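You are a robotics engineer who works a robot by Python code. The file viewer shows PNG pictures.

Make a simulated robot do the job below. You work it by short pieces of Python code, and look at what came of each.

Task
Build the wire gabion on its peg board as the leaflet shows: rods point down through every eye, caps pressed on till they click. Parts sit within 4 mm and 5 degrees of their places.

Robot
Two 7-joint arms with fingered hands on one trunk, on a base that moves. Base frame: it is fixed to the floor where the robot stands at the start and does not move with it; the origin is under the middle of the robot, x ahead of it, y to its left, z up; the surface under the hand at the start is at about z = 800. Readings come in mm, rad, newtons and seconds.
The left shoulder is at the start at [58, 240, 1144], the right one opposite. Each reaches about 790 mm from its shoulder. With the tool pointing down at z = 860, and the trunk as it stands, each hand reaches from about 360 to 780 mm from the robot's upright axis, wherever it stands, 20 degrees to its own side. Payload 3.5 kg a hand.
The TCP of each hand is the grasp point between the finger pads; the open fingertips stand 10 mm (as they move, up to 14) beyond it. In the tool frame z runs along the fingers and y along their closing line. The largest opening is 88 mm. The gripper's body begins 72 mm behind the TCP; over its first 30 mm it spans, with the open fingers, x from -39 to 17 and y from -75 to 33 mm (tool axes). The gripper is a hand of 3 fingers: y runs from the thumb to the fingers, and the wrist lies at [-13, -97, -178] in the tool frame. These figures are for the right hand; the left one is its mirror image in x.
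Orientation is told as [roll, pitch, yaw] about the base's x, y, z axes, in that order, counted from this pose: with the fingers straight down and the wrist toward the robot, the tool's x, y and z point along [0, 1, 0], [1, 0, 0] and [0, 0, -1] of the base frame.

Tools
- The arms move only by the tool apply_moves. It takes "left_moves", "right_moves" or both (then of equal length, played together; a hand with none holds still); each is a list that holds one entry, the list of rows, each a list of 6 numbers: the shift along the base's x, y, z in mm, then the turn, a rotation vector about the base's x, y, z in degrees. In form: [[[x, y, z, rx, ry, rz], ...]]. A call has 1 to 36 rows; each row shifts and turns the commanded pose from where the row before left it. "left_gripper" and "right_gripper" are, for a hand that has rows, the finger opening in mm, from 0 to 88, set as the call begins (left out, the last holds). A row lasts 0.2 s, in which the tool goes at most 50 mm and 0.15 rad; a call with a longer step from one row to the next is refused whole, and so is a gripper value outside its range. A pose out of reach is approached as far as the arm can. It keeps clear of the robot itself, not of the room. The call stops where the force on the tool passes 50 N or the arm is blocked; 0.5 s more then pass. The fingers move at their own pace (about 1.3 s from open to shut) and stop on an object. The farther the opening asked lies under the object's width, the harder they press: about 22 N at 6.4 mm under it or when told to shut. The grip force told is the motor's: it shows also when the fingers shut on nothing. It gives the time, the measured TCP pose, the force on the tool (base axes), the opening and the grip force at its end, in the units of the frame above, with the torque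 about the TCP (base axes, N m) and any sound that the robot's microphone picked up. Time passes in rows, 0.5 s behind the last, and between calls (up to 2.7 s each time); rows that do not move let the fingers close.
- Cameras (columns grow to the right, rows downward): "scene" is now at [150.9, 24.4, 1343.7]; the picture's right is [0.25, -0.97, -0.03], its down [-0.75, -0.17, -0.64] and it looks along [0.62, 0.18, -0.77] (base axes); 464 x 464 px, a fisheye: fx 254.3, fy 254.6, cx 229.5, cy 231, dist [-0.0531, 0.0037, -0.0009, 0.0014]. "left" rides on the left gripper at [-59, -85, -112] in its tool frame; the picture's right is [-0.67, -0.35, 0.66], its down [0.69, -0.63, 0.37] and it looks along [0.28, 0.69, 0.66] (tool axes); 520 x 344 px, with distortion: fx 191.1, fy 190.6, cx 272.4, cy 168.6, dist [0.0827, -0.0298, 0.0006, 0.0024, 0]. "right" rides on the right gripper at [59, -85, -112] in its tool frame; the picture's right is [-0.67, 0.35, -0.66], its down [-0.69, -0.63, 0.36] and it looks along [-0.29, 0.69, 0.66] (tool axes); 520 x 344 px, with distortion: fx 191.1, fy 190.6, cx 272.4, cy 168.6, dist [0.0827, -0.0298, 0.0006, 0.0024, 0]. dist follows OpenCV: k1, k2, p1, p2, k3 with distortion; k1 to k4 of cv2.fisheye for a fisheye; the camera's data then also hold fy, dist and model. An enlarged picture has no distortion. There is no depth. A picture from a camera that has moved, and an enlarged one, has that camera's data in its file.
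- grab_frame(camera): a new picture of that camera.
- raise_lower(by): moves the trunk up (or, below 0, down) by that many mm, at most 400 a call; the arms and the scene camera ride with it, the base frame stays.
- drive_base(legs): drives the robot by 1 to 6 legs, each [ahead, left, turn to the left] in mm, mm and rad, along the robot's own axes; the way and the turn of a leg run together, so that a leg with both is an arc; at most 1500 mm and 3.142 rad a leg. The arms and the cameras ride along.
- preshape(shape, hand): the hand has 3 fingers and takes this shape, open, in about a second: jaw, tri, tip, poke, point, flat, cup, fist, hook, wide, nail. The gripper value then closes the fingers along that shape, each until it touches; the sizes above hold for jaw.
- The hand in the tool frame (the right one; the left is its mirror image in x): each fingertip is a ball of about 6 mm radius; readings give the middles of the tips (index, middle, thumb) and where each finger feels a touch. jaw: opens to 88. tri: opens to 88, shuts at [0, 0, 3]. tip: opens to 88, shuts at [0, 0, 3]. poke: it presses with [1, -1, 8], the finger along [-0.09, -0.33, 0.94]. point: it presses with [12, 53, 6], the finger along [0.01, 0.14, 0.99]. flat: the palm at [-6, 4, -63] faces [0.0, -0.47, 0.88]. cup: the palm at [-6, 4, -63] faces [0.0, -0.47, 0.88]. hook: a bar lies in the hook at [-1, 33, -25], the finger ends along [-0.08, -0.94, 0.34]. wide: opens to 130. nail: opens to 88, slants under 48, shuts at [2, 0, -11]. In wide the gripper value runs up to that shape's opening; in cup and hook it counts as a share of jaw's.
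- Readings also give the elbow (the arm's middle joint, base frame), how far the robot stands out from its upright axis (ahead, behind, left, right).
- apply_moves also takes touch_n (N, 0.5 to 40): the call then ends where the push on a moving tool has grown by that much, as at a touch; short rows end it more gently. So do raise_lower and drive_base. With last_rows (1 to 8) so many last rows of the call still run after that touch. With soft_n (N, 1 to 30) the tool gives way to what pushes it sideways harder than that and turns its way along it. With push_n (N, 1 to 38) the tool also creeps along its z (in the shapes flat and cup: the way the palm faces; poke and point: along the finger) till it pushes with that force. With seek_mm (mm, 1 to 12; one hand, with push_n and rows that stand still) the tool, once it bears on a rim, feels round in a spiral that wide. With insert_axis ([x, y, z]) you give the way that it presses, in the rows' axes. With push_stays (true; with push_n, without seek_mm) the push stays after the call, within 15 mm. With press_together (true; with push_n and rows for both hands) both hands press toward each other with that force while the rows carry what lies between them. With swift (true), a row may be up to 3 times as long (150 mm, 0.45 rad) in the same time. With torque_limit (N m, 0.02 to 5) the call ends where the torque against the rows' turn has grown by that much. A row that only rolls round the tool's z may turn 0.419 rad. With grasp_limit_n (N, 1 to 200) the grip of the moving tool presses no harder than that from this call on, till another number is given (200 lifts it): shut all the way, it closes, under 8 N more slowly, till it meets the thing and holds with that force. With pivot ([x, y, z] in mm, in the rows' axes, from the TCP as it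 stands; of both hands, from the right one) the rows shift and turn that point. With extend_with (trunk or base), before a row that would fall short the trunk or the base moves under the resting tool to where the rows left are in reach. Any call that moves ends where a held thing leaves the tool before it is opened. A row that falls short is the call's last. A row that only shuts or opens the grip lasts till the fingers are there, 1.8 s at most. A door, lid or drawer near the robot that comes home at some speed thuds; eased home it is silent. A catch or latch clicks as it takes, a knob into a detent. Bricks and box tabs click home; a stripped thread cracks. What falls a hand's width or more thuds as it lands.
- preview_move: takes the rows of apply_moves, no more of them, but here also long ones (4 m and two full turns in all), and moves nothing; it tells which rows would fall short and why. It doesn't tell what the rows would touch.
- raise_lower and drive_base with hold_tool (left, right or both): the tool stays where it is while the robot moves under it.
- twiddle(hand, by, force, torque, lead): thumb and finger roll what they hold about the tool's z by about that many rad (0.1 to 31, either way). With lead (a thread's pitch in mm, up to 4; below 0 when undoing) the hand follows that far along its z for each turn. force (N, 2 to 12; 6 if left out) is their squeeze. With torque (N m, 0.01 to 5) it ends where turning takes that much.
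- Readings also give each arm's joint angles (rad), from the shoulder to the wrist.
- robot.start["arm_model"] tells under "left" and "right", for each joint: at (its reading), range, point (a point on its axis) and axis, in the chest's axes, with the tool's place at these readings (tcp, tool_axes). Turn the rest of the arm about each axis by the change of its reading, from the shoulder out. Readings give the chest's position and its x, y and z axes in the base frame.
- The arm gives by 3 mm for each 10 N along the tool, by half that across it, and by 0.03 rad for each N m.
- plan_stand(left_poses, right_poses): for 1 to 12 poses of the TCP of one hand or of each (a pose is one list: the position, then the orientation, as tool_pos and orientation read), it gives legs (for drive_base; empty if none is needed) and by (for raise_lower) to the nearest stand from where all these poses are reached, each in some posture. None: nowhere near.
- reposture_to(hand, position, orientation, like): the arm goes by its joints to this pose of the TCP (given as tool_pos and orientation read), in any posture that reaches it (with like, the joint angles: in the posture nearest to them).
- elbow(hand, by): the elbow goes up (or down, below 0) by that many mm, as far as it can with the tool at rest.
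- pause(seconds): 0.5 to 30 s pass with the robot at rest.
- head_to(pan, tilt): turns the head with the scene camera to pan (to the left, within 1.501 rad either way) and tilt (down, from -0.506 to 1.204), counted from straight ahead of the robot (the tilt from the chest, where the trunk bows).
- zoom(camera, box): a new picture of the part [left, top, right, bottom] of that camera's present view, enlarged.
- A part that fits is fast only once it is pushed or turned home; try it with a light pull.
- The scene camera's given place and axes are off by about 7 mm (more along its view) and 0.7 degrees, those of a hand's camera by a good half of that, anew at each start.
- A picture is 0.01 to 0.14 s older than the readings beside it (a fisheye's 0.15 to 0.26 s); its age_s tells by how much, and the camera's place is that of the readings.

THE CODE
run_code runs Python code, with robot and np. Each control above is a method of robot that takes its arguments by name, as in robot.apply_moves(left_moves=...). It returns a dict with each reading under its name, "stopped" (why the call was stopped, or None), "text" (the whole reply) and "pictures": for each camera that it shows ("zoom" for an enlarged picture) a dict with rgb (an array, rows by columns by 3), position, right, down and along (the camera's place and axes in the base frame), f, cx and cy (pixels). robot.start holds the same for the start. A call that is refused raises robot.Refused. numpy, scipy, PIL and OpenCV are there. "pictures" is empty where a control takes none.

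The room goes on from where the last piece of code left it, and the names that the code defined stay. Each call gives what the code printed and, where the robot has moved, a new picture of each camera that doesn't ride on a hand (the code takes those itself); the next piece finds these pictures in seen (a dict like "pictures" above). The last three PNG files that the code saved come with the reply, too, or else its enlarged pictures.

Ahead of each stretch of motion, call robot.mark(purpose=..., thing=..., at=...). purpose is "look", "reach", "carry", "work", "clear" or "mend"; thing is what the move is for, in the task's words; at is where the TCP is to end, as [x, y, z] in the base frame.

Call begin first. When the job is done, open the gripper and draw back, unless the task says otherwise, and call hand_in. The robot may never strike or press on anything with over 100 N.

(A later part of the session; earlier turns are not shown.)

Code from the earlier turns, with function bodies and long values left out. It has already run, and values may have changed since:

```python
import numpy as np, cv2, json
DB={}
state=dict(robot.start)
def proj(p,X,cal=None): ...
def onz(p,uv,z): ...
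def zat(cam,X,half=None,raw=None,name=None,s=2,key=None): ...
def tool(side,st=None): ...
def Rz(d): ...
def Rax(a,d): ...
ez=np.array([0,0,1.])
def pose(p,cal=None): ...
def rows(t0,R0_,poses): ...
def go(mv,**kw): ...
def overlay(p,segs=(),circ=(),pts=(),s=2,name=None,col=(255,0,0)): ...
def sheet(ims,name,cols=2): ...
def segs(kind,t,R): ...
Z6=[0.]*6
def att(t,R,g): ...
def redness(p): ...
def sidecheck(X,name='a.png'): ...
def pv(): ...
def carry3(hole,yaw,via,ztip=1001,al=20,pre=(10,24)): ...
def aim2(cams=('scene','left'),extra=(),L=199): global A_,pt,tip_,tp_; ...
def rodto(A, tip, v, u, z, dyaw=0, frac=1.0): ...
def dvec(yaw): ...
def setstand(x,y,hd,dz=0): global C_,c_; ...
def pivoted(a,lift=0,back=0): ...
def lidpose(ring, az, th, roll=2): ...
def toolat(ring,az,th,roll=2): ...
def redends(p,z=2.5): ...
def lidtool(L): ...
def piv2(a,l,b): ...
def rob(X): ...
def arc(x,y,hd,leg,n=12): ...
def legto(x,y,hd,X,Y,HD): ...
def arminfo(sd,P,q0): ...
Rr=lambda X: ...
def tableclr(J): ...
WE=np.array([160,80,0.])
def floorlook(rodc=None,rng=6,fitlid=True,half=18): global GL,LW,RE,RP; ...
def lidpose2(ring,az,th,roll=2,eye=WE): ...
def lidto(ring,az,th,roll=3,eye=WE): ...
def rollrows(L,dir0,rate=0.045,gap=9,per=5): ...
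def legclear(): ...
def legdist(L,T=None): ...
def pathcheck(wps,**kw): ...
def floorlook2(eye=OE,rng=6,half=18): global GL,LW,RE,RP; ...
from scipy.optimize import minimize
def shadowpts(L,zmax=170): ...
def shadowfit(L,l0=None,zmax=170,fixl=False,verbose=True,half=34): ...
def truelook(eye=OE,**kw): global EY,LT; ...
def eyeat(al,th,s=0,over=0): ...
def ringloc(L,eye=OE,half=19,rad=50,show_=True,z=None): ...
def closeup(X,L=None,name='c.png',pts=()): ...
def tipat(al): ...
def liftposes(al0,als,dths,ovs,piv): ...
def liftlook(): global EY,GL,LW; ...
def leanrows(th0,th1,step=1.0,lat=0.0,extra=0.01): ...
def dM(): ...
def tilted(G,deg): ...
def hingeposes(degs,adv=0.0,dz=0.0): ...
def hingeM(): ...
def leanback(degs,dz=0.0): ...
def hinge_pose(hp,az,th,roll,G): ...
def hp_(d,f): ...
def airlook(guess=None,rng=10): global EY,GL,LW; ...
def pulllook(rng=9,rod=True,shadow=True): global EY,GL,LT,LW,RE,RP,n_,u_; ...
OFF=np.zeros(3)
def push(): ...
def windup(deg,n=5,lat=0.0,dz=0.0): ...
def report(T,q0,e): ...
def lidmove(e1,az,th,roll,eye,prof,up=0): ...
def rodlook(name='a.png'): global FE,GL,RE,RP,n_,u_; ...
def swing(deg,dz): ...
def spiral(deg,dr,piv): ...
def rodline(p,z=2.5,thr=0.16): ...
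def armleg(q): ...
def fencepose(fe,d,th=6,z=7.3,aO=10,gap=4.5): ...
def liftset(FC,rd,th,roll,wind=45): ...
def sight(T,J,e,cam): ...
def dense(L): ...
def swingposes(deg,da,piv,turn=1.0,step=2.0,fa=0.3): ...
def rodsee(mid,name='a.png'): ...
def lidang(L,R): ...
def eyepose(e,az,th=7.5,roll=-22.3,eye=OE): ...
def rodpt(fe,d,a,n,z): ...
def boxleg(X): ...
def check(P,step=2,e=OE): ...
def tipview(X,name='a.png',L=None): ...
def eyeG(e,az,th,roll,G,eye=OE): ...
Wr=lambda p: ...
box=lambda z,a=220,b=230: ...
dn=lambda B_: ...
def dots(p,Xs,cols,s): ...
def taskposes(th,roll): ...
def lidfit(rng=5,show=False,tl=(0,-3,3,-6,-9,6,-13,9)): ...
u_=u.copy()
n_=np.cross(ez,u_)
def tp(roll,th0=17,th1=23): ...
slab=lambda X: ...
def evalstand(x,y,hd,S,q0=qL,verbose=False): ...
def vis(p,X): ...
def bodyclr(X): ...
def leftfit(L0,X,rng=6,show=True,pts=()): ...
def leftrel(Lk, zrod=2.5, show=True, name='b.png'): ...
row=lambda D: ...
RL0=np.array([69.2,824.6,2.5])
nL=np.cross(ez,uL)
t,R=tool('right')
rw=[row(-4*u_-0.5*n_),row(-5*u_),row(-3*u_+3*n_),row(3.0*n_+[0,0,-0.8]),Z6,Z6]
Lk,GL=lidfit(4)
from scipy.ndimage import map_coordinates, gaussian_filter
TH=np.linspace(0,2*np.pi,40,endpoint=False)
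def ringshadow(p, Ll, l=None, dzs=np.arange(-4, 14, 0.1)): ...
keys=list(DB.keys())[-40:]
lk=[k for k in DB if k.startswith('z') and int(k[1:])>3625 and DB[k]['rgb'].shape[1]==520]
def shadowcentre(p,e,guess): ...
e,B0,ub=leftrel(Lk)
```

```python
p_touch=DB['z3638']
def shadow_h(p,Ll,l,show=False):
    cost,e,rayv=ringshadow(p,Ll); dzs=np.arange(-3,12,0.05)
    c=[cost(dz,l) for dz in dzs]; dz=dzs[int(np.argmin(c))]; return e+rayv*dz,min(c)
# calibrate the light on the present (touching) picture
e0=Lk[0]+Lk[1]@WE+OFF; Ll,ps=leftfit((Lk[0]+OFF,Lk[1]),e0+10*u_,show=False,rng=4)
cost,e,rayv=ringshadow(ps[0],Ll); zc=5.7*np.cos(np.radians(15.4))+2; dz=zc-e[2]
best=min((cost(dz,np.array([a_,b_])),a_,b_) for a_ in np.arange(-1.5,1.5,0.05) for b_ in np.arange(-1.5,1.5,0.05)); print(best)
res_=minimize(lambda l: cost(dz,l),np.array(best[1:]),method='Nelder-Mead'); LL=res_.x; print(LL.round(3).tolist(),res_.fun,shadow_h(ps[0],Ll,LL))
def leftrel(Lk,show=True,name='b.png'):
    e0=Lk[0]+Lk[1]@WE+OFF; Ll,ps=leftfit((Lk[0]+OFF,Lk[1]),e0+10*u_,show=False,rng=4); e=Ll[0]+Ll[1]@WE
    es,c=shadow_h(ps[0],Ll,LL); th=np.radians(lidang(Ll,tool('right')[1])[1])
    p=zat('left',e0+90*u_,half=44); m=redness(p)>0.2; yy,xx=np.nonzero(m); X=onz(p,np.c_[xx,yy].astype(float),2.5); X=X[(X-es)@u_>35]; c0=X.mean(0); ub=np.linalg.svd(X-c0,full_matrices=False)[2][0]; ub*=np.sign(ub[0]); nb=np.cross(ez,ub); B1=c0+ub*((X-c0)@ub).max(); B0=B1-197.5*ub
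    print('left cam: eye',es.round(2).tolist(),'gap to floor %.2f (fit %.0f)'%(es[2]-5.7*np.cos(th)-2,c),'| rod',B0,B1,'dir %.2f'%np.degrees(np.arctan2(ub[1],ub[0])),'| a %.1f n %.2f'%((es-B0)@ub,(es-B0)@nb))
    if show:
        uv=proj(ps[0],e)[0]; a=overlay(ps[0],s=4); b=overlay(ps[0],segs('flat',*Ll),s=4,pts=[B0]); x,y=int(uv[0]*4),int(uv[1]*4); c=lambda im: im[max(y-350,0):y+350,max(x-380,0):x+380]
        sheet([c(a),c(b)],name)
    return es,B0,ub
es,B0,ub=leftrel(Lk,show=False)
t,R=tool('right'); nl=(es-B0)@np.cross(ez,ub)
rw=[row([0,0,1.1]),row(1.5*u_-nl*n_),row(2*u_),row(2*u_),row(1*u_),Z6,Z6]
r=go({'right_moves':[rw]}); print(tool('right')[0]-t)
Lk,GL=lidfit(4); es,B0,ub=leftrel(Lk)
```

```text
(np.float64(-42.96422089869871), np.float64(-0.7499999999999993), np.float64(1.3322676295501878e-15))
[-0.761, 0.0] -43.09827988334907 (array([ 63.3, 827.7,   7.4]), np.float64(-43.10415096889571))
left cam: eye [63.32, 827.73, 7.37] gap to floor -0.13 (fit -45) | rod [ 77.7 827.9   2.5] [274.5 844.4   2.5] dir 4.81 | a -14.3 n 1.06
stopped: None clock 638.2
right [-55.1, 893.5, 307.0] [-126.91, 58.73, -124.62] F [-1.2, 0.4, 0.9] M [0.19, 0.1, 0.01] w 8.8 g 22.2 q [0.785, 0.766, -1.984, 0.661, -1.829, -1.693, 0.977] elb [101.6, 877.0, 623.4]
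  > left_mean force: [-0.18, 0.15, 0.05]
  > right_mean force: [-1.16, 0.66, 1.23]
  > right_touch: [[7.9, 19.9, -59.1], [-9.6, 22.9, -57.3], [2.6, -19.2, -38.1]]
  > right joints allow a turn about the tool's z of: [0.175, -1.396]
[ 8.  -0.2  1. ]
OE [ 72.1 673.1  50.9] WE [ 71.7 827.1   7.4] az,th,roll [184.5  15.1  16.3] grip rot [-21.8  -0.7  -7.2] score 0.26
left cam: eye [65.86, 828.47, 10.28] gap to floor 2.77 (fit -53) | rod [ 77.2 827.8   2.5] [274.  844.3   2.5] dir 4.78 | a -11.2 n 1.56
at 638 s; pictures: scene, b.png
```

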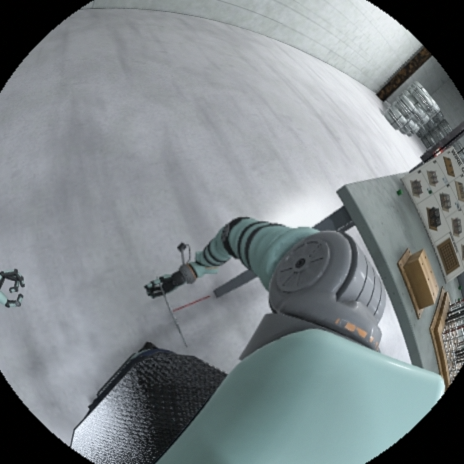

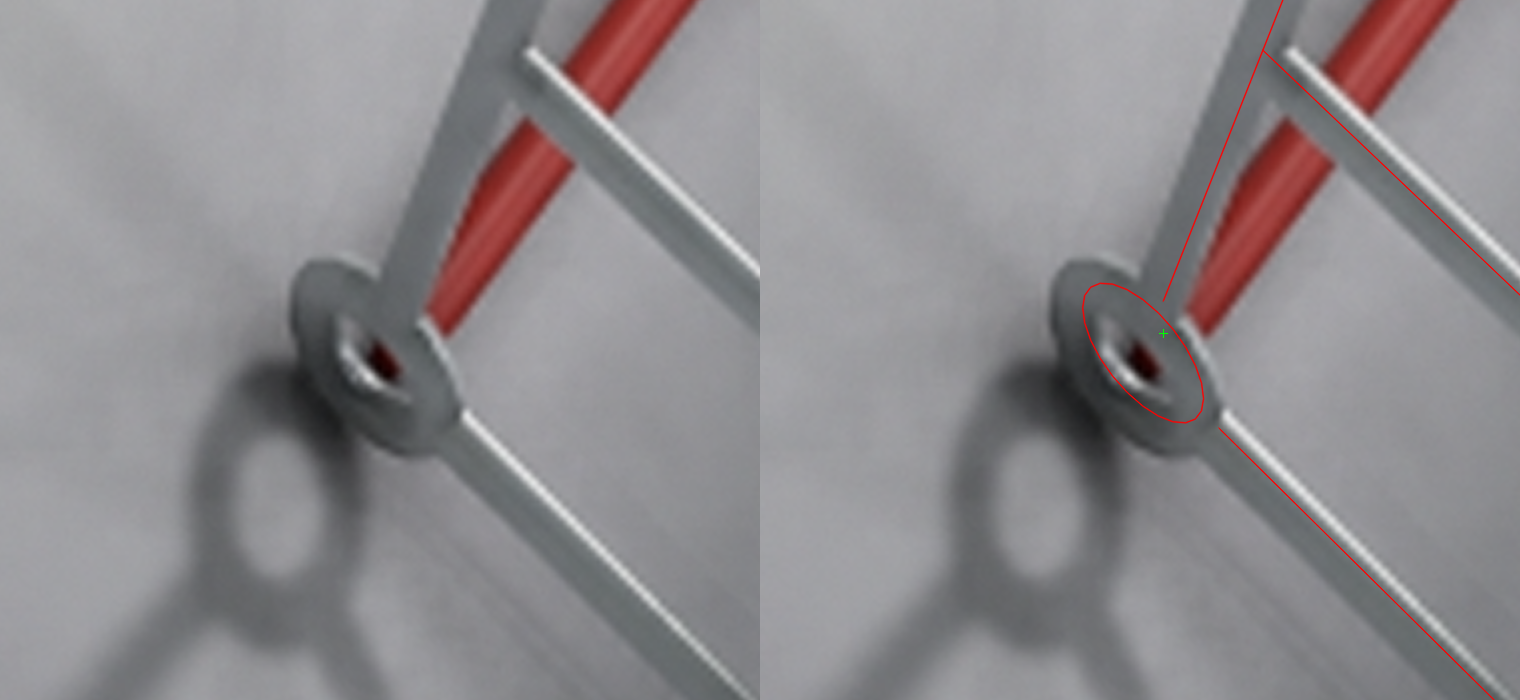

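```python
def leftrel(Lk,show=True,name='b.png',z=None):
    e0=Lk[0]+Lk[1]@WE+OFF; Ll,ps=leftfit((Lk[0]+OFF,Lk[1]),e0+10*u_,show=False,rng=4); e=Ll[0]+Ll[1]@WE; cam=pose(ps[0])[1]
    es=e+(cam-e)/(cam-e)[2]*((7.5 if z is None else z)-e[2])
    p=zat('left',e0+90*u_,half=44); m=redness(p)>0.2; yy,xx=np.nonzero(m); X=onz(p,np.c_[xx,yy].astype(float),2.5); X=X[(X-es)@u_>35]; c0=X.mean(0); ub=np.linalg.svd(X-c0,full_matrices=False)[2][0]; ub*=np.sign(ub[0]); nb=np.cross(ez,ub); B1=c0+ub*((X-c0)@ub).max(); B0=B1-201.5*ub
    print('left cam: eye',es.round(2).tolist(),'| rod',B0,B1,'dir %.2f'%np.degrees(np.arctan2(ub[1],ub[0])),'| a %.1f n %.2f'%((es-B0)@ub,(es-B0)@nb))
    if show:
        uv=proj(ps[0],e)[0]; a=overlay(ps[0],s=4); x,y=int(uv[0]*4),int(uv[1]*4); c=lambda im: im[max(y-350,0):y+350,max(x-380,0):x+380]
        sheet([c(a),overlay(zat('scene',e0+100*u_,half=32),s=1.5)],name)
    return es,B0,ub
t,R=tool('right')
rw=[row(1.5*u_-0.5*n_+[0,0,0.2]),row(2*u_-0.4*n_)]+[row(2*u_)]*4
r=go({'right_moves':[rw+[Z6,Z6]]},push_n=1.0,insert_axis=[0,0,-1]); print(tool('right')[0]-t)
Lk,GL=lidfit(4); es,B0,ub=leftrel(Lk)
```

```text
stopped: None clock 640.1
right [-44.1, 893.5, 306.8] [-126.91, 58.79, -124.62] F [-3.2, 1.3, 2.4] M [0.17, 0.17, -0.03] w 8.8 g 22.0 q [0.766, 0.771, -1.974, 0.635, -1.824, -1.73, 1.0] elb [104.3, 871.4, 622.6]
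  > left_mean force: [0.08, 0.29, -0.32]
  > right_mean force: [-1.88, 1.32, 3.59]
  > right_touch: [[7.6, 19.4, -58.3], [-9.7, 23.4, -58.5], [3.0, -19.1, -38.4]]
  > right joints allow a turn about the tool's z of: [0.175, -1.396]
[11.   0.  -0.2]
OE [ 76.7 671.4  50.4] WE [ 73.7 825.2   6. ] az,th,roll [184.9  13.   16.5] grip rot [-19.9  -1.7  -6.9] score 0.27
left cam: eye [71.36, 827.21, 7.5] | rod [ 74.  827.2   2.5] [274.8 844.6   2.5] dir 4.95 | a -2.6 n 0.27
at 640 s; pictures: scene, b.png
```

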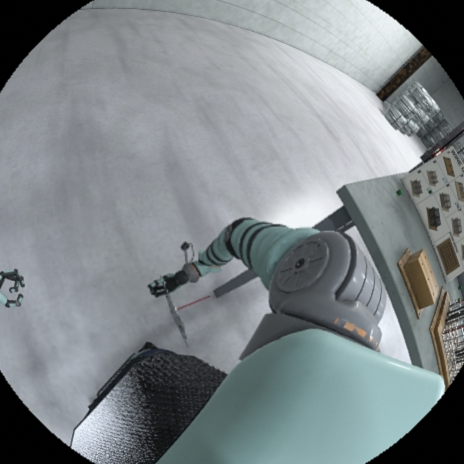

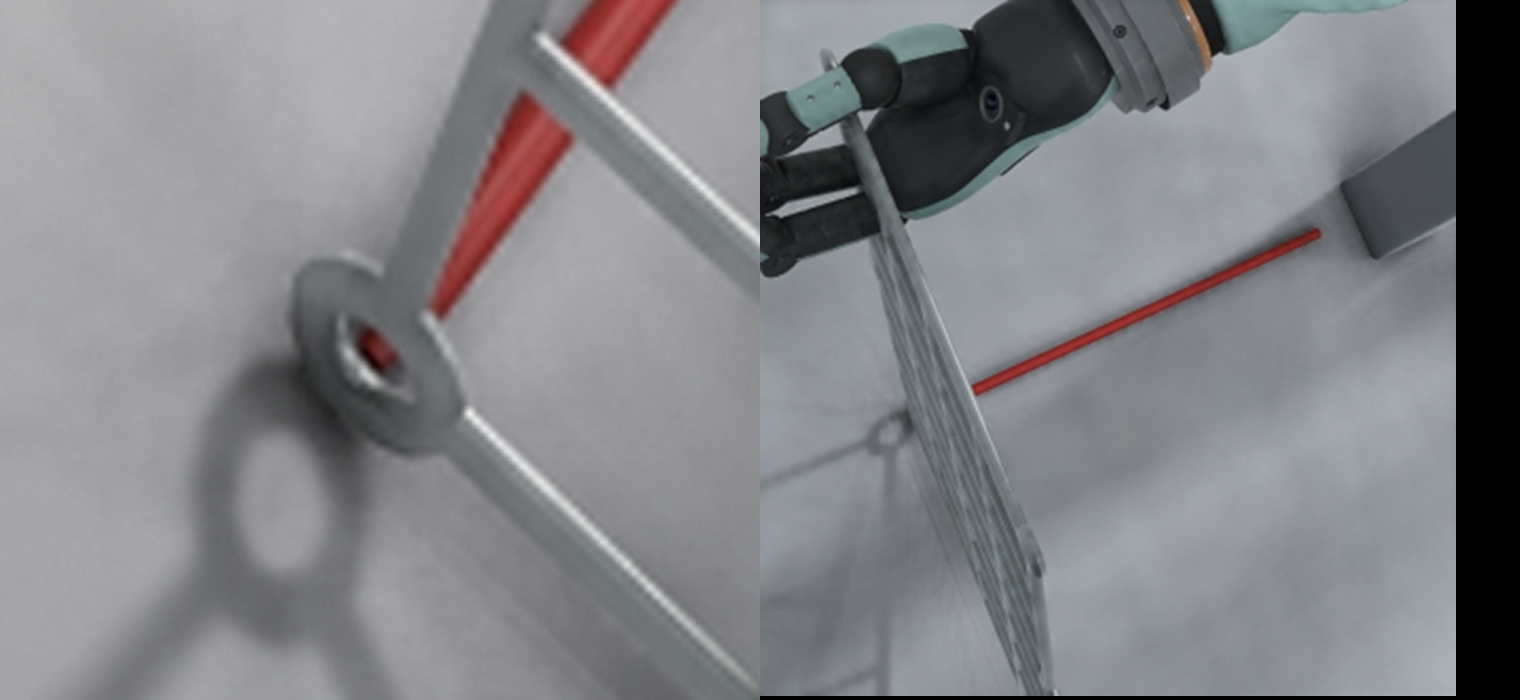

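```python
t,R=tool('right')
rw=[row([0,0,0.8]),row([0,0,0.6]),row([0,0,0.5]),row([0,0,0.4]),row([0,0,0.4])]
r=go({'right_moves':[rw+[Z6,Z6]]}); print(tool('right')[0]-t)
Lk,GL=lidfit(4); es,B0,ub=leftrel(Lk)
```

```text
stopped: None clock 641.6
right [-44.0, 895.2, 310.2] [-127.43, 58.73, -125.13] F [0.0, 0.4, 0.0] M [0.31, 0.25, -0.02] w 9.3 g 22.0 q [0.77, 0.78, -1.976, 0.654, -1.826, -1.724, 0.988] elb [105.5, 876.6, 625.8]
  > left_mean force: [0.02, -0.52, -0.04]
  > right_mean force: [0.32, 0.19, 0.27]
  > right_touch: [[7.9, 19.5, -58.8], [-10.6, 22.9, -58.3], [2.5, -18.5, -38.0]]
  > right joints allow a turn about the tool's z of: [0.175, -1.396]
[0.1 1.7 3.4]
OE [ 81.9 674.2  51.8] WE [ 81.4 828.7  10.2] az,th,roll [184.3  14.7  15.6] grip rot [-21.7  -0.8  -7.8] score 0.28
left cam: eye [81.22, 832.13, 7.5] | rod [ 83.7 830.5   2.5] [284.6 845.4   2.5] dir 4.23 | a -2.3 n 1.75
at 642 s; pictures: scene, b.png
```

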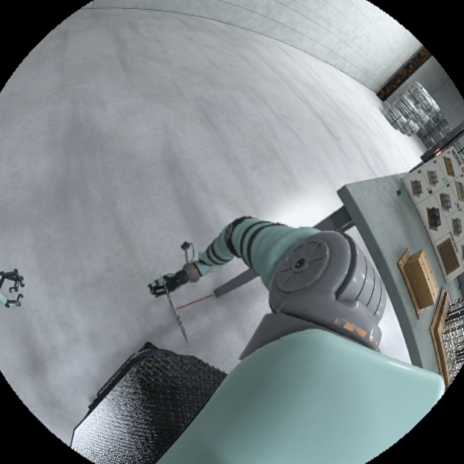

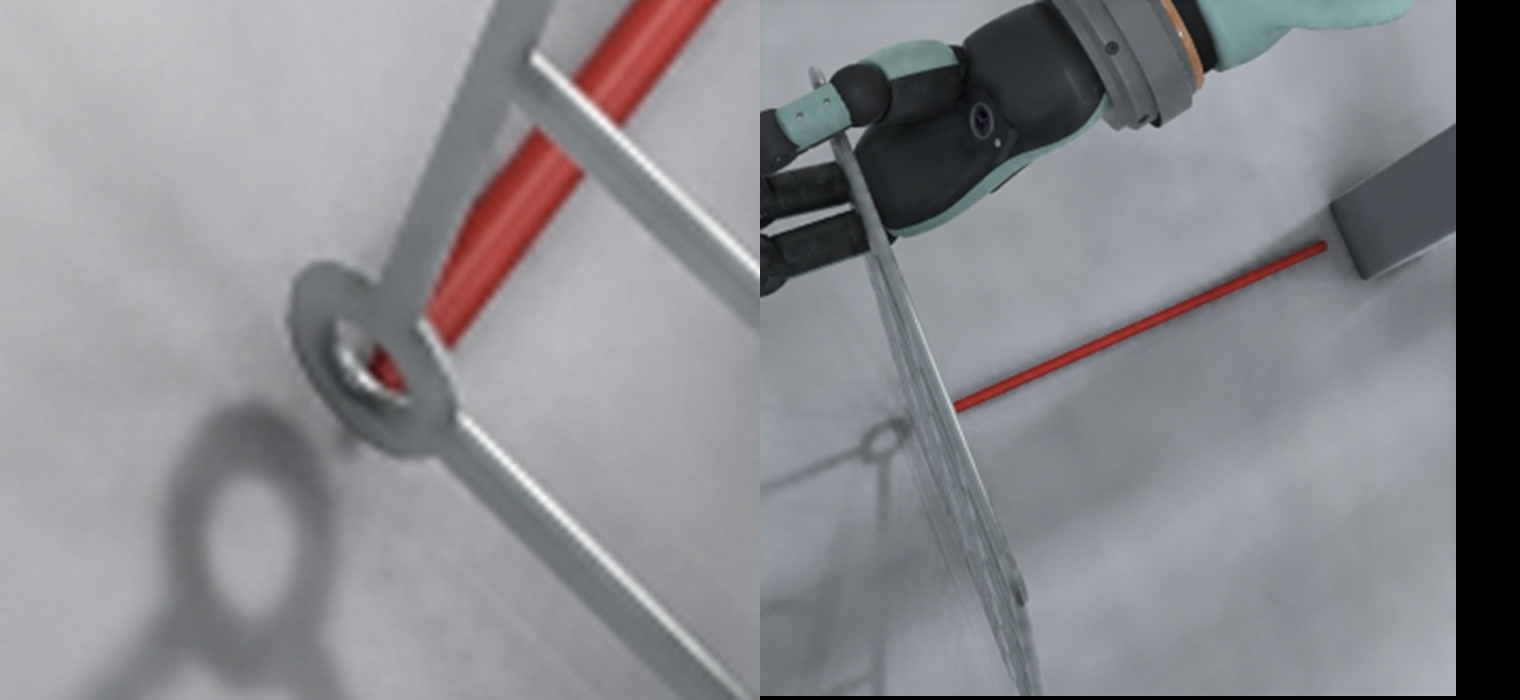

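```python
t,R=tool('right'); u_=dvec(4.4); n_=np.cross(ez,u_)
rw=[row(-1.2*n_+[0,0,-0.7]),row(-1.0*n_+[0,0,-0.6])]+[row(2*u_)]*7
r=go({'right_moves':[rw+[Z6,Z6]]}); print(tool('right')[0]-t)
Lk,GL=lidfit(4); es,B0,ub=leftrel(Lk)
```

```text
stopped: None clock 643.9
right [-30.6, 892.3, 308.7] [-127.37, 58.67, -125.25] F [0.4, 0.3, 0.4] M [0.28, 0.27, 0.01] w 9.3 g 21.9 q [0.735, 0.766, -1.957, 0.585, -1.817, -1.784, 1.035] elb [110.2, 867.6, 622.9]
  > left_mean force: [-0.21, 0.25, 0.01]
  > right_mean force: [-0.06, 0.25, 0.15]
  > right_touch: [[8.9, 19.6, -58.8], [-10.6, 22.6, -58.2], [2.0, -19.3, -38.1]]
  > right joints allow a turn about the tool's z of: [0.0, -1.396]
[13.4 -2.9 -1.5]
OE [ 92.9 674.7  49.7] WE [ 91.2 829.2   8.1] az,th,roll [184.5  14.1  15.5] grip rot [-21.3  -1.5  -7.8] score 0.28
left cam: eye [90.28, 830.67, 7.5] | rod [ 93.3 831.2   2.5] [294.2 846.1   2.5] dir 4.23 | a -3.0 n -0.32
at 644 s; pictures: scene, b.png
```

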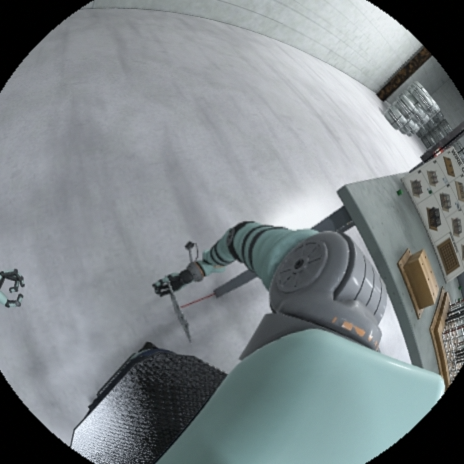

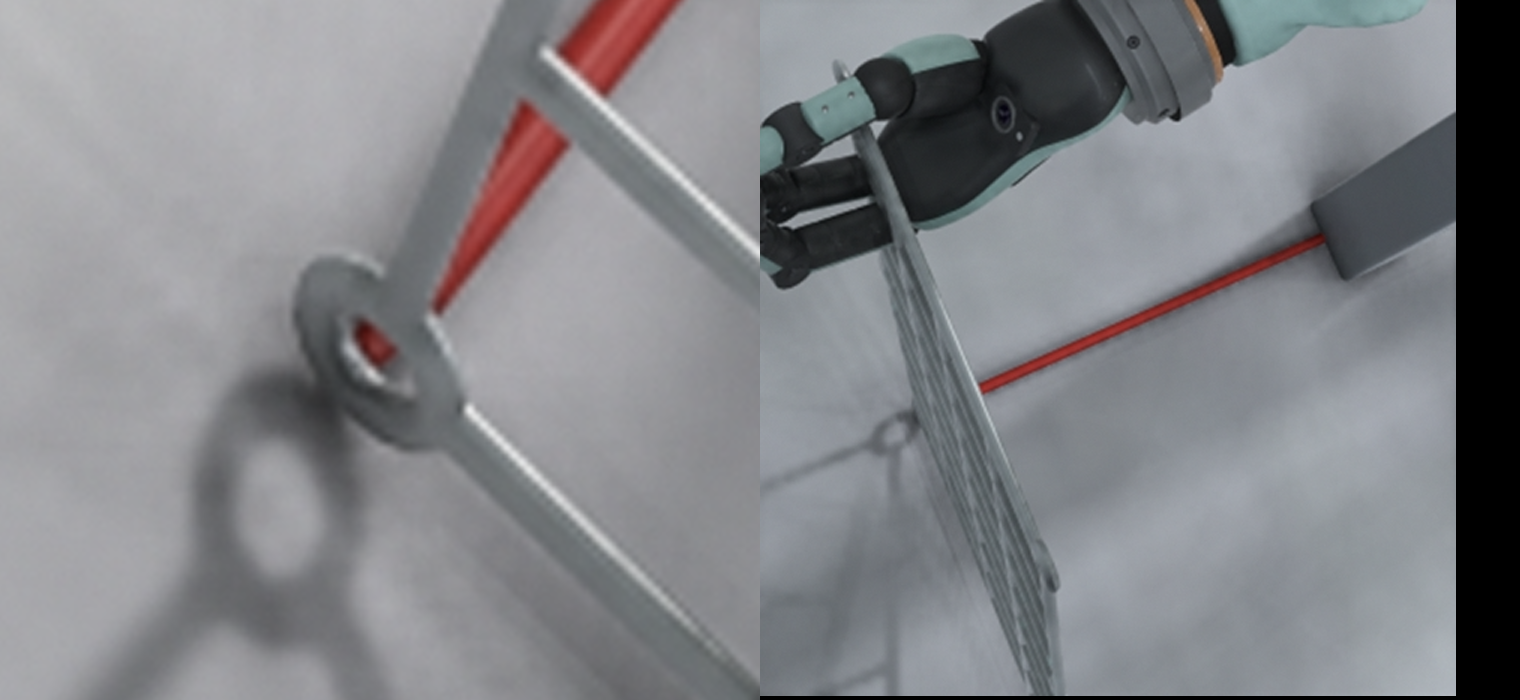

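```python
M0=np.array([0.29,0.26,-0.01]); F0=np.array([0.05,0.22,0.1]); u_=dvec(4.3); n_=np.cross(ez,u_); FE=np.array([295.3,846.0,0])
def pushnow():
    t,R=tool('right'); L=att(t,R,GL); e=L[0]+L[1]@WE; r_=(e-t)/1000; F=np.array(state['right_mean force'])-F0; M=np.array(state['right_wrist_torque'])-M0
    A=np.vstack([np.eye(3)/0.25,np.array([[0,-r_[2],r_[1]],[r_[2],0,-r_[0]],[-r_[1],r_[0],0]])/0.03]); x=np.linalg.lstsq(A,np.r_[F/0.25,M/0.03],rcond=None)[0]
    print('force on the eye: push %.2f side %.2f up %.2f   (raw'%(-x@u_,x@n_,x[2]),F.round(2).tolist(),M.round(2).tolist(),')')
def wind(dx,dz,deg,n=8):
    t,R=tool('right'); hp=t+R@(GL[0]+GL[1]@[-125,60,0]); ax=R@GL[1][:,1]; ax=ax*np.sign(ax@n_); P=[]
    for f_ in np.arange(1,n+1)/n:
        Q=Rax(ax,-deg*f_); P.append((hp+Q@(t-hp)+f_*(dx*u_+[0,0,dz]),Q@R))
    return P
P=wind(10,1.6,2.5); check(P,7)
t,R=tool('right'); r=go({'right_moves':[rows(t,R,P)+[Z6]*3]}); print(tool('right')[0]-t)
Lk,GL=lidfit(4); pushnow(); es,B0,ub=leftrel(Lk)
```

```text
0 OE [ 95.6 674.9  50.3] WE [ 93.9 829.4   8.7] lid-leg 205 wrist [169. 916. 342.] arm-leg 136 cam-leg 230 body 67 err 0.0 [0.73, 0.75, -1.93, 0.56, -1.84, -1.78, 1.05]
7 OE [114.8 676.4  54.6] WE [113.1 830.9  13. ] lid-leg 185 wrist [175. 918. 348.] arm-leg 132 cam-leg 225 body 78 err 0.0 [0.71, 0.8, -1.85, 0.62, -1.97, -1.7, 1.03]
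stopped: None clock 646.4
right [-21.6, 893.2, 307.5] [-124.05, 59.82, -121.58] F [-2.2, 1.0, 2.1] M [0.26, 0.36, -0.05] w 9.9 g 21.6 q [0.749, 0.801, -1.983, 0.634, -1.834, -1.738, 1.004] elb [115.9, 873.0, 628.3]
  > left_mean force: [-0.19, 0.17, -0.26]
  > right_mean force: [-1.91, 0.69, 1.65]
  > right_touch: [[8.9, 20.4, -57.5], [-9.8, 23.1, -58.1], [1.8, -19.4, -37.9]]
  > right joints allow a turn about the tool's z of: [0.175, -1.396]
[ 9.   0.9 -1.2]
OE [105.8 678.6  51.1] WE [ 92.8 832.1   7.6] az,th,roll [188.1  11.5  16.1] grip rot [-17.9  -5.5  -6.9] score 0.27
force on the eye: push 1.15 side 0.38 up 1.88   (raw [-1.96, 0.47, 1.55] [-0.03, 0.1, -0.04] )
left cam: eye [90.45, 832.52, 7.5] | rod [ 85.6 832.9   2.5] [286.7 845.7   2.5] dir 3.66 | a 4.8 n -0.65
at 646 s; pictures: scene, b.png
```

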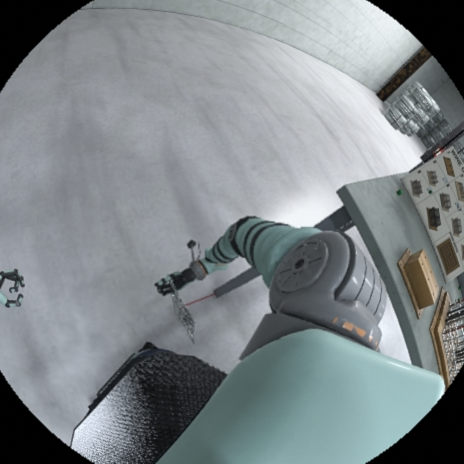

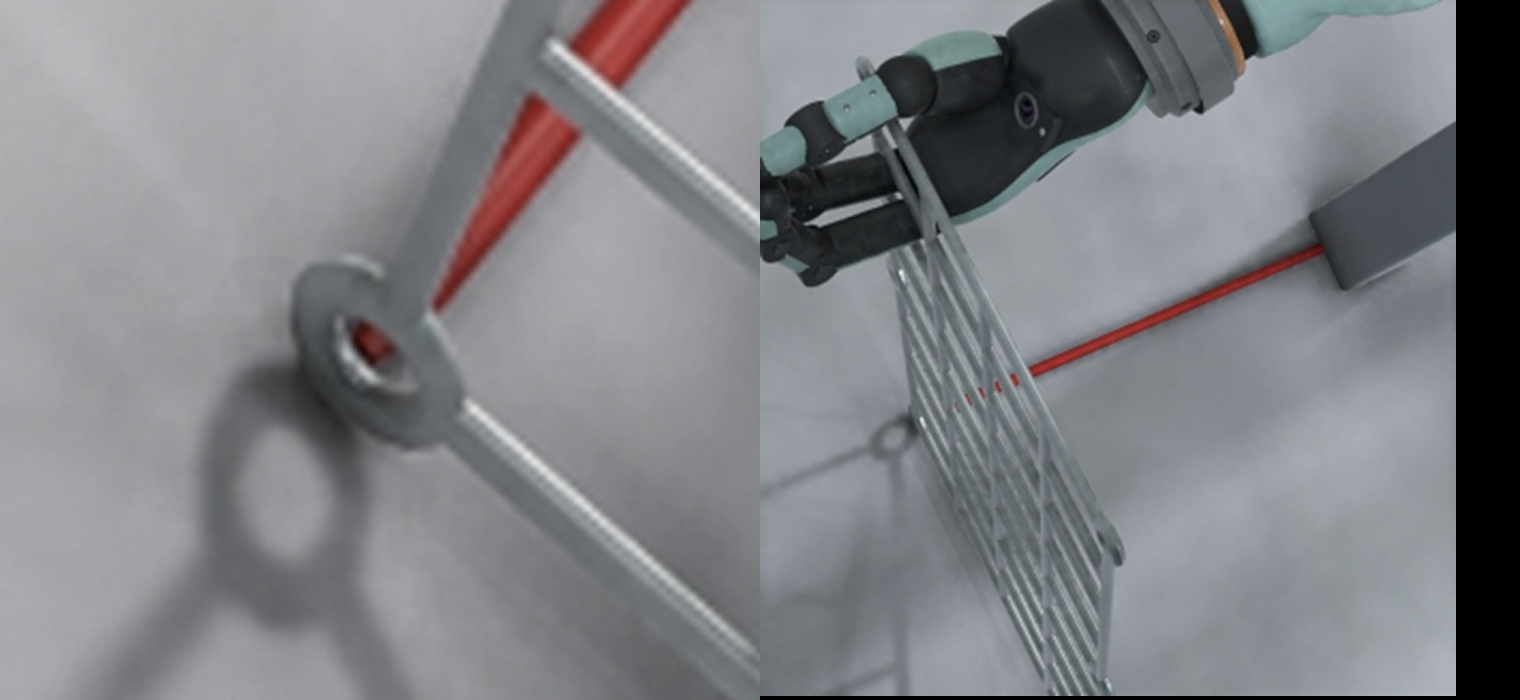

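```python
EYp=np.array([91.5,831.5,7.5])
P=wind(5,1.8,2.8,n=7); P=[(EYp+Rz(-6*(i+1)/7)@(T[0]-EYp),Rz(-6*(i+1)/7)@T[1]) for i,T in enumerate(P)]; qs=check(P,7); assert qs[-1][3]>0.45
t,R=tool('right'); r=go({'right_moves':[rows(t,R,P)+[Z6]*4]}); print(tool('right')[0]-t)
Lk,GL=lidfit(4); pushnow(); es,B0,ub=leftrel(Lk)
```

```text
0 OE [106.2 678.7  51.7] WE [ 95.5 832.3   8.3] lid-leg 203 wrist [177. 918. 348.] arm-leg 130 cam-leg 224 body 84 err 0.0 [0.73, 0.79, -1.95, 0.6, -1.85, -1.74, 1.03]
6 OE [108.5 678.4  56. ] WE [111.6 832.4  12.5] lid-leg 187 wrist [186. 912. 355.] arm-leg 119 cam-leg 211 body 84 err 0.1 [0.7, 0.85, -1.85, 0.69, -1.92, -1.63, 0.98]
stopped: None clock 648.7
right [-11.5, 902.4, 309.3] [-120.72, 60.96, -123.99] F [-1.9, -0.5, -0.8] M [0.23, 0.65, -0.1] w 9.9 g 21.7 q [0.735, 0.852, -1.965, 0.712, -1.798, -1.672, 0.956] elb [128.6, 875.7, 638.8]
  > left_mean force: [0.03, -0.06, -0.02]
  > right_mean force: [-1.98, 0.43, -0.38]
  > right_touch: [[8.3, 20.2, -56.4], [-9.9, 23.0, -57.4], [2.9, -20.2, -38.4]]
  > right joints allow a turn about the tool's z of: [0.175, -1.571]
[10.1  9.2  1.8]
OE [102.9 681.7  51.6] WE [ 92.5 835.3   7.8] az,th,roll [186.6   9.6  16.1] grip rot [-15.5 -10.4  -6.2] score 0.25
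force on the eye: push 1.34 side -0.06 up -0.16   (raw [-2.03, 0.21, -0.48] [-0.06, 0.39, -0.09] )
left cam: eye [90.45, 836.59, 7.5] | rod [ 94.1 837.3   2.5] [295.4 846.    2.5] dir 2.48 | a -3.7 n -0.57
at 649 s; pictures: scene, b.png
```

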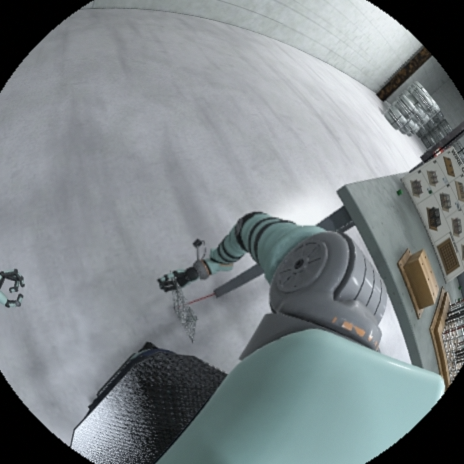

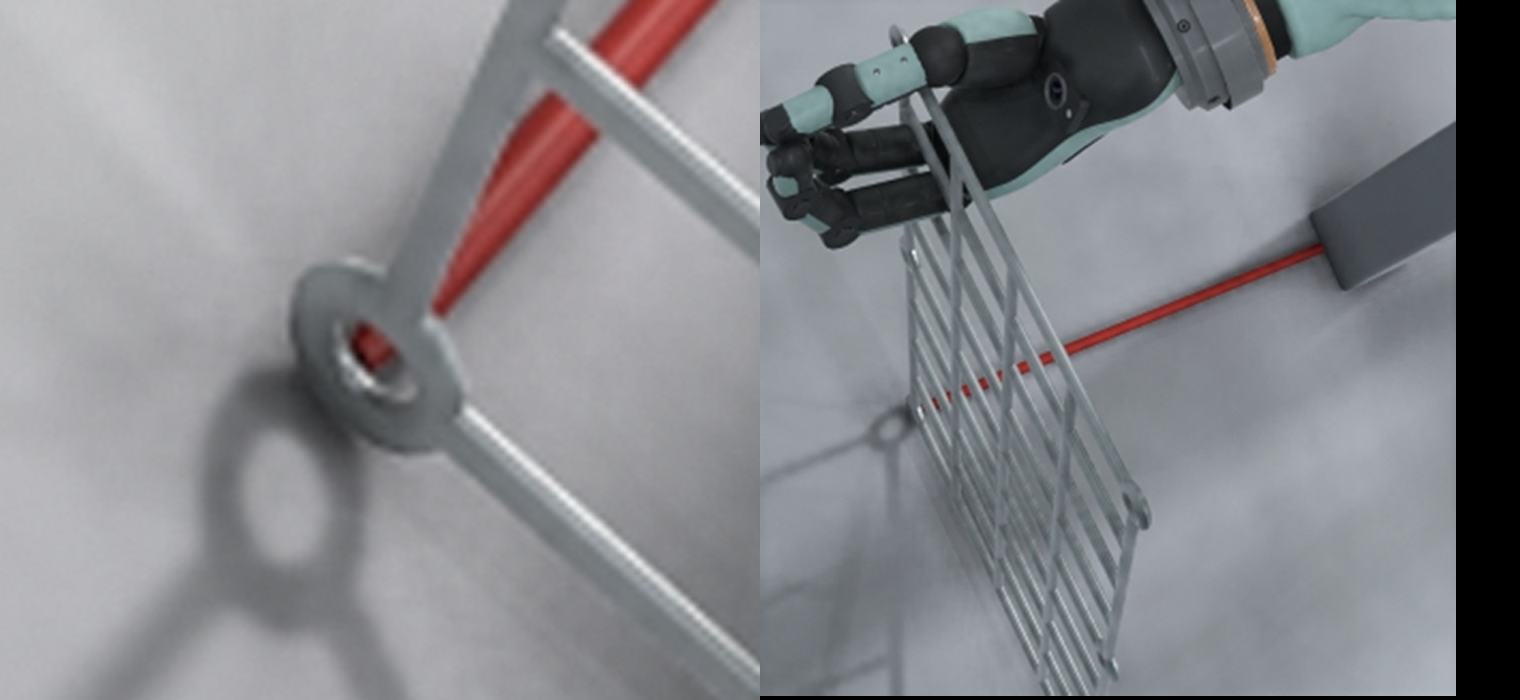

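```python
u_=dvec(2.5); n_=np.cross(ez,u_); EYp=np.array([91.5,835.5,7.5]); t,R=tool('right')
P=[(EYp+Rz(-2*f_)@(t-EYp)+f_*(2.0*u_+[0,0,8.5]),Rz(-2*f_)@R) for f_ in(0.15,0.4,0.7,1.0)]
r=go({'right_moves':[rows(t,R,P)+[Z6]*2]}); print(tool('right')[0]-t)
Lk,GL=lidfit(4); pushnow(); e0=Lk[0]+Lk[1]@WE+OFF
def liftview(e0,name='b.png'):
    p=zat('left',e0,half=24); uv=proj(p,e0)[0]; a=overlay(p,s=3.2); x,y=int(uv[0]*3.2),int(uv[1]*3.2); c=a[max(y-330,0):y+370,max(x-400,0):x+360]
    sheet([c,overlay(zat('scene',(e0+FE)/2,half=32),s=1.5)],name)
liftview(e0)
```

```text
stopped: None clock 650.0
right [-6.9, 907.4, 317.6] [-120.09, 60.96, -125.59] F [-1.5, -1.1, -1.3] M [0.27, 0.81, -0.19] w 9.6 g 21.8 q [0.742, 0.904, -1.963, 0.805, -1.785, -1.641, 0.916] elb [136.5, 883.3, 649.3]
  > left_mean force: [-0.18, -0.48, 0.46]
  > right_mean force: [-2.04, -0.2, -0.07]
  > right_touch: [[8.7, 19.4, -56.3], [-10.1, 23.0, -58.3], [2.1, -18.7, -38.0]]
  > right joints allow a turn about the tool's z of: [0.349, -1.571]
[4.6 5.  8.3]
OE [ 99.6 680.   60.4] WE [ 92.3 833.5  15.7] az,th,roll [185.3   9.   16.4] grip rot [-15.  -11.5  -5.8] score 0.25
force on the eye: push 1.84 side -0.09 up -0.15   (raw [-2.09, -0.42, -0.17] [-0.02, 0.55, -0.18] )
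at 650 s; pictures: scene, b.png
```

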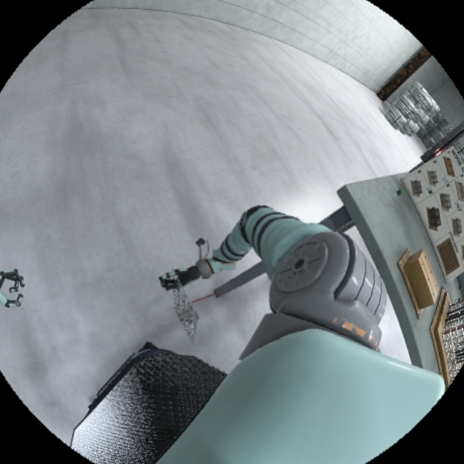

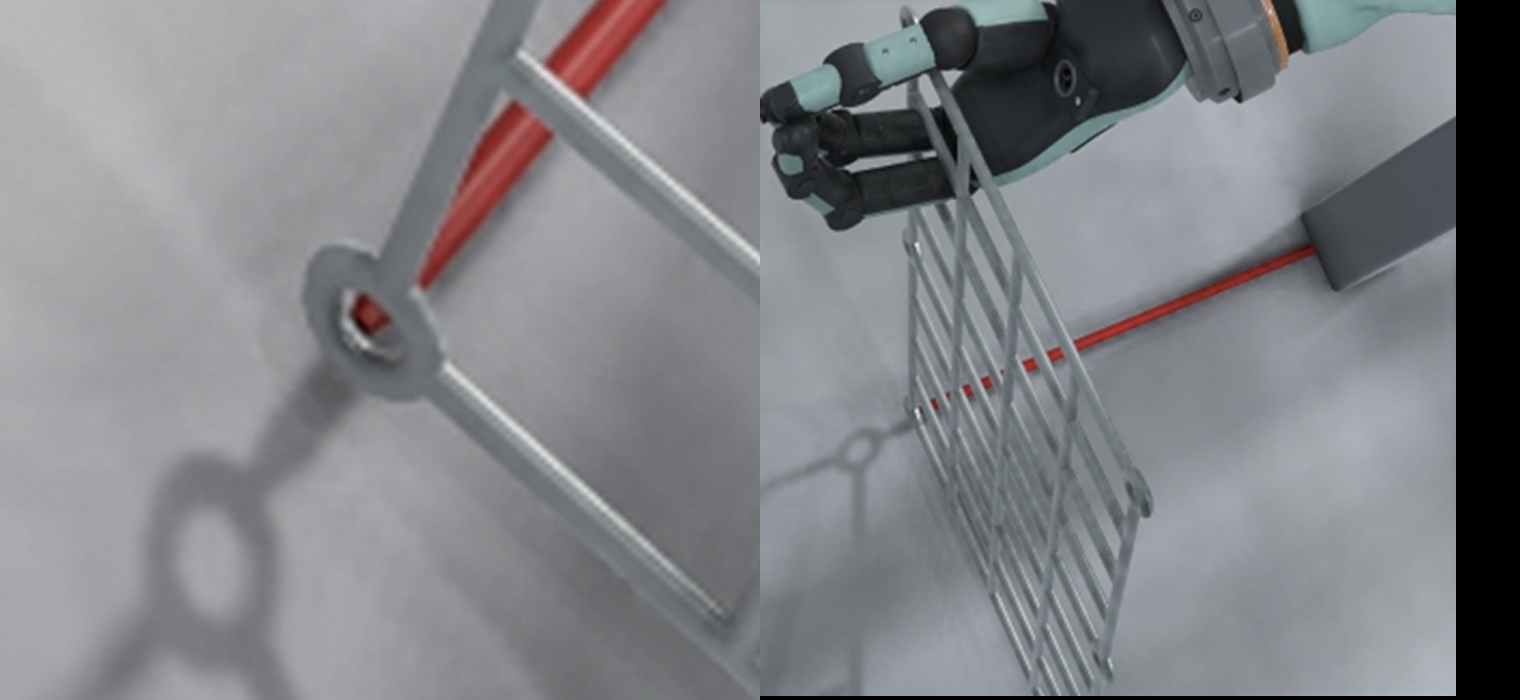

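```python
FE=np.array([295.3,846.0,0]); dd=FE-e0; u_=dvec(np.degrees(np.arctan2(dd[1],dd[0]))); n_=np.cross(ez,u_)
def wireat(al): a=np.radians(al); return FE+u_*(-2.5*np.sin(a)-202*np.cos(a))+[0,0,2.5*np.cos(a)+202*np.sin(a)]
def arcposes(al0,al1,dth,ov,n,piv,yaw=0):
    t,R=tool('right'); w_=np.r_[0.5,np.ones(n-2),0.5]; P=[]
    for f_ in np.cumsum(w_)/w_.sum():
        Q=Rz(yaw*f_)@Rax(n_,-dth*f_); P.append((piv+Q@(t-piv)+wireat(al0+(al1-al0)*f_)-wireat(al0)+u_*ov*f_,Q@R))
    return P
def lidwire(L,R):
    th=np.radians(lidang(L,R)[1]); return L[0]+L[1]@WE+OFF+5.7*(np.sin(th)*u_-np.cos(th)*ez)
piv=lidwire(Lk,R); al0=np.degrees(np.arcsin((piv[2]-2.3)/202)); print(piv,al0,wireat(al0))
P=arcposes(al0,18,6,1.0,7,piv,yaw=-1); qs=check(P,3)
t,R=tool('right'); robot.mark(purpose='mend',thing='rod on the floor',at=[float(v) for v in P[-1][0]])
r=go({'right_moves':[rows(t,R,P)+[Z6]*2]})
Lk,GL=lidfit(4); pushnow(); e0=Lk[0]+Lk[1]@WE+OFF; liftview(e0)
```

```text
[ 93.2 833.5  10.1] 2.2080380523948056 [ 93.7 833.6  10.3]
0 OE [ 99.2 680.   65. ] WE [ 92.5 833.5  20.3] lid-leg 206 wrist [188. 908. 370.] arm-leg 116 cam-leg 206 body 88 err 0.1 [0.75, 0.93, -1.95, 0.85, -1.82, -1.59, 0.89]
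3 OE [ 99.  680.   92.3] WE [ 96.  833.7  47.8] lid-leg 202 wrist [174. 906. 402.] arm-leg 128 cam-leg 216 body 81 err 0.1 [0.81, 1.07, -1.93, 1.14, -1.9, -1.37, 0.73]
6 OE [101.8 680.3 114.3] WE [101.8 834.1  70.1] lid-leg 196 wrist [164. 905. 427.] arm-leg 137 cam-leg 222 body 81 err 0.0 [0.83, 1.17, -1.9, 1.32, -1.96, -1.22, 0.64]
stopped: None clock 651.9
right [-27.2, 908.1, 359.2] [-109.09, 64.46, -116.71] F [0.3, 0.0, 0.6] M [0.26, 0.55, -0.08] w 9.6 g 21.7 q [0.918, 1.154, -2.065, 1.325, -1.824, -1.3, 0.606] elb [152.3, 937.6, 716.7]
  > left_mean force: [-0.36, 0.21, -0.31]
  > right_mean force: [-0.45, 0.13, -0.31]
  > right_touch: [[7.9, 20.6, -57.1], [-10.1, 23.2, -58.2], [1.9, -18.7, -37.8]]
  > right joints allow a turn about the tool's z of: [0.873, -2.269]
OE [102.9 681.5 114.3] WE [110.3 835.6  72. ] az,th,roll [182.1  17.2  16.1] grip rot [-16.1  -8.7  -6.6] score 0.25
force on the eye: push 0.74 side -0.15 up -0.49   (raw [-0.5, -0.09, -0.41] [-0.03, 0.29, -0.07] )
at 652 s; pictures: scene, b.png
```

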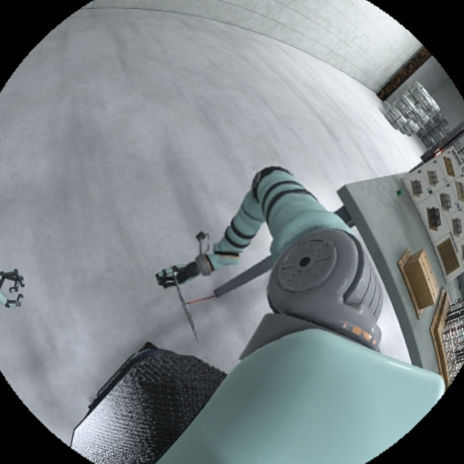

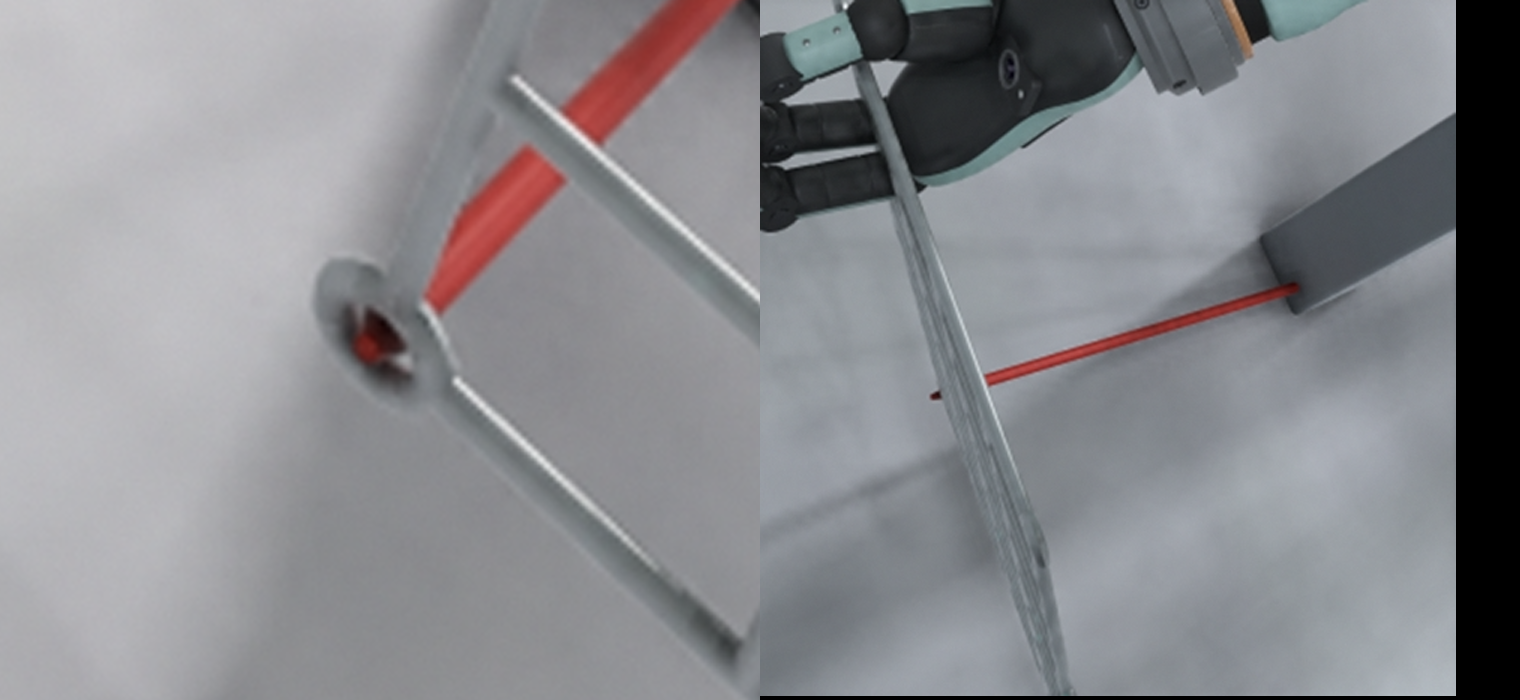

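```python
def rod3d(ps,thr=0.2):
    # two or more pictures -> 3D line through the planes of the red pixels
    N=[];D=[];Rs=[]
    for p in ps:
        m=redness(p)>thr; yy,xx=np.nonzero(m); cam=pose(p)[1]; X=onz(p,np.c_[xx,yy].astype(float),0)-cam; X/=np.linalg.norm(X,axis=1)[:,None]; k=np.ones(len(X),bool)
        for _ in range(3):
            nn=np.linalg.svd(X[k],full_matrices=False)[2][2]; dd=np.abs(X@nn); k=dd<max(3*np.median(dd),1e-3)
        N.append(nn); D.append(nn@cam); Rs.append((cam,X[k]))
    N=np.array(N); u=np.linalg.svd(N)[2][-1]; p0=np.linalg.lstsq(np.vstack([N,u]),np.r_[D,0],rcond=None)[0]; out=[]
    for cam,X in Rs:
        b=X@u; w0=p0-cam; s=(b*(X@w0)-u@w0)/(1-b*b); out.append((p0+u*s.min(),p0+u*s.max()))
    return out,np.degrees(np.arccos(abs(N[0]@N[1])))
pa=zat('scene',(e0+FE)/2,half=32); pb=zat('left',(e0+FE)/2,half=44)
print(rod3d([pa,pb]))
pc=zat('scene',FE,half=19); pd_=zat('left',FE,half=22)
sheet([overlay(pc,s=1.8,pts=[FE]),overlay(pd_,s=1.8,pts=[FE])],'b.png')
A0,A1,u=rodline(pa); B0,B1,_=rodline(pb,thr=0.2); print('flat end if on the floor: scene',A1,'left',B1)
```

```text
([(array([304.2, 833.9,   3.4]), array([107.9, 835.9,  63.1])), (array([330.2, 833.6,  -4.5]), array([119.1, 835.7,  59.7]))], np.float64(10.204859259922848))
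flat end if on the floor: scene [304.6 833.9   2.5] left [319.7 834.    2.5]
at 652 s; pictures: b.png
```

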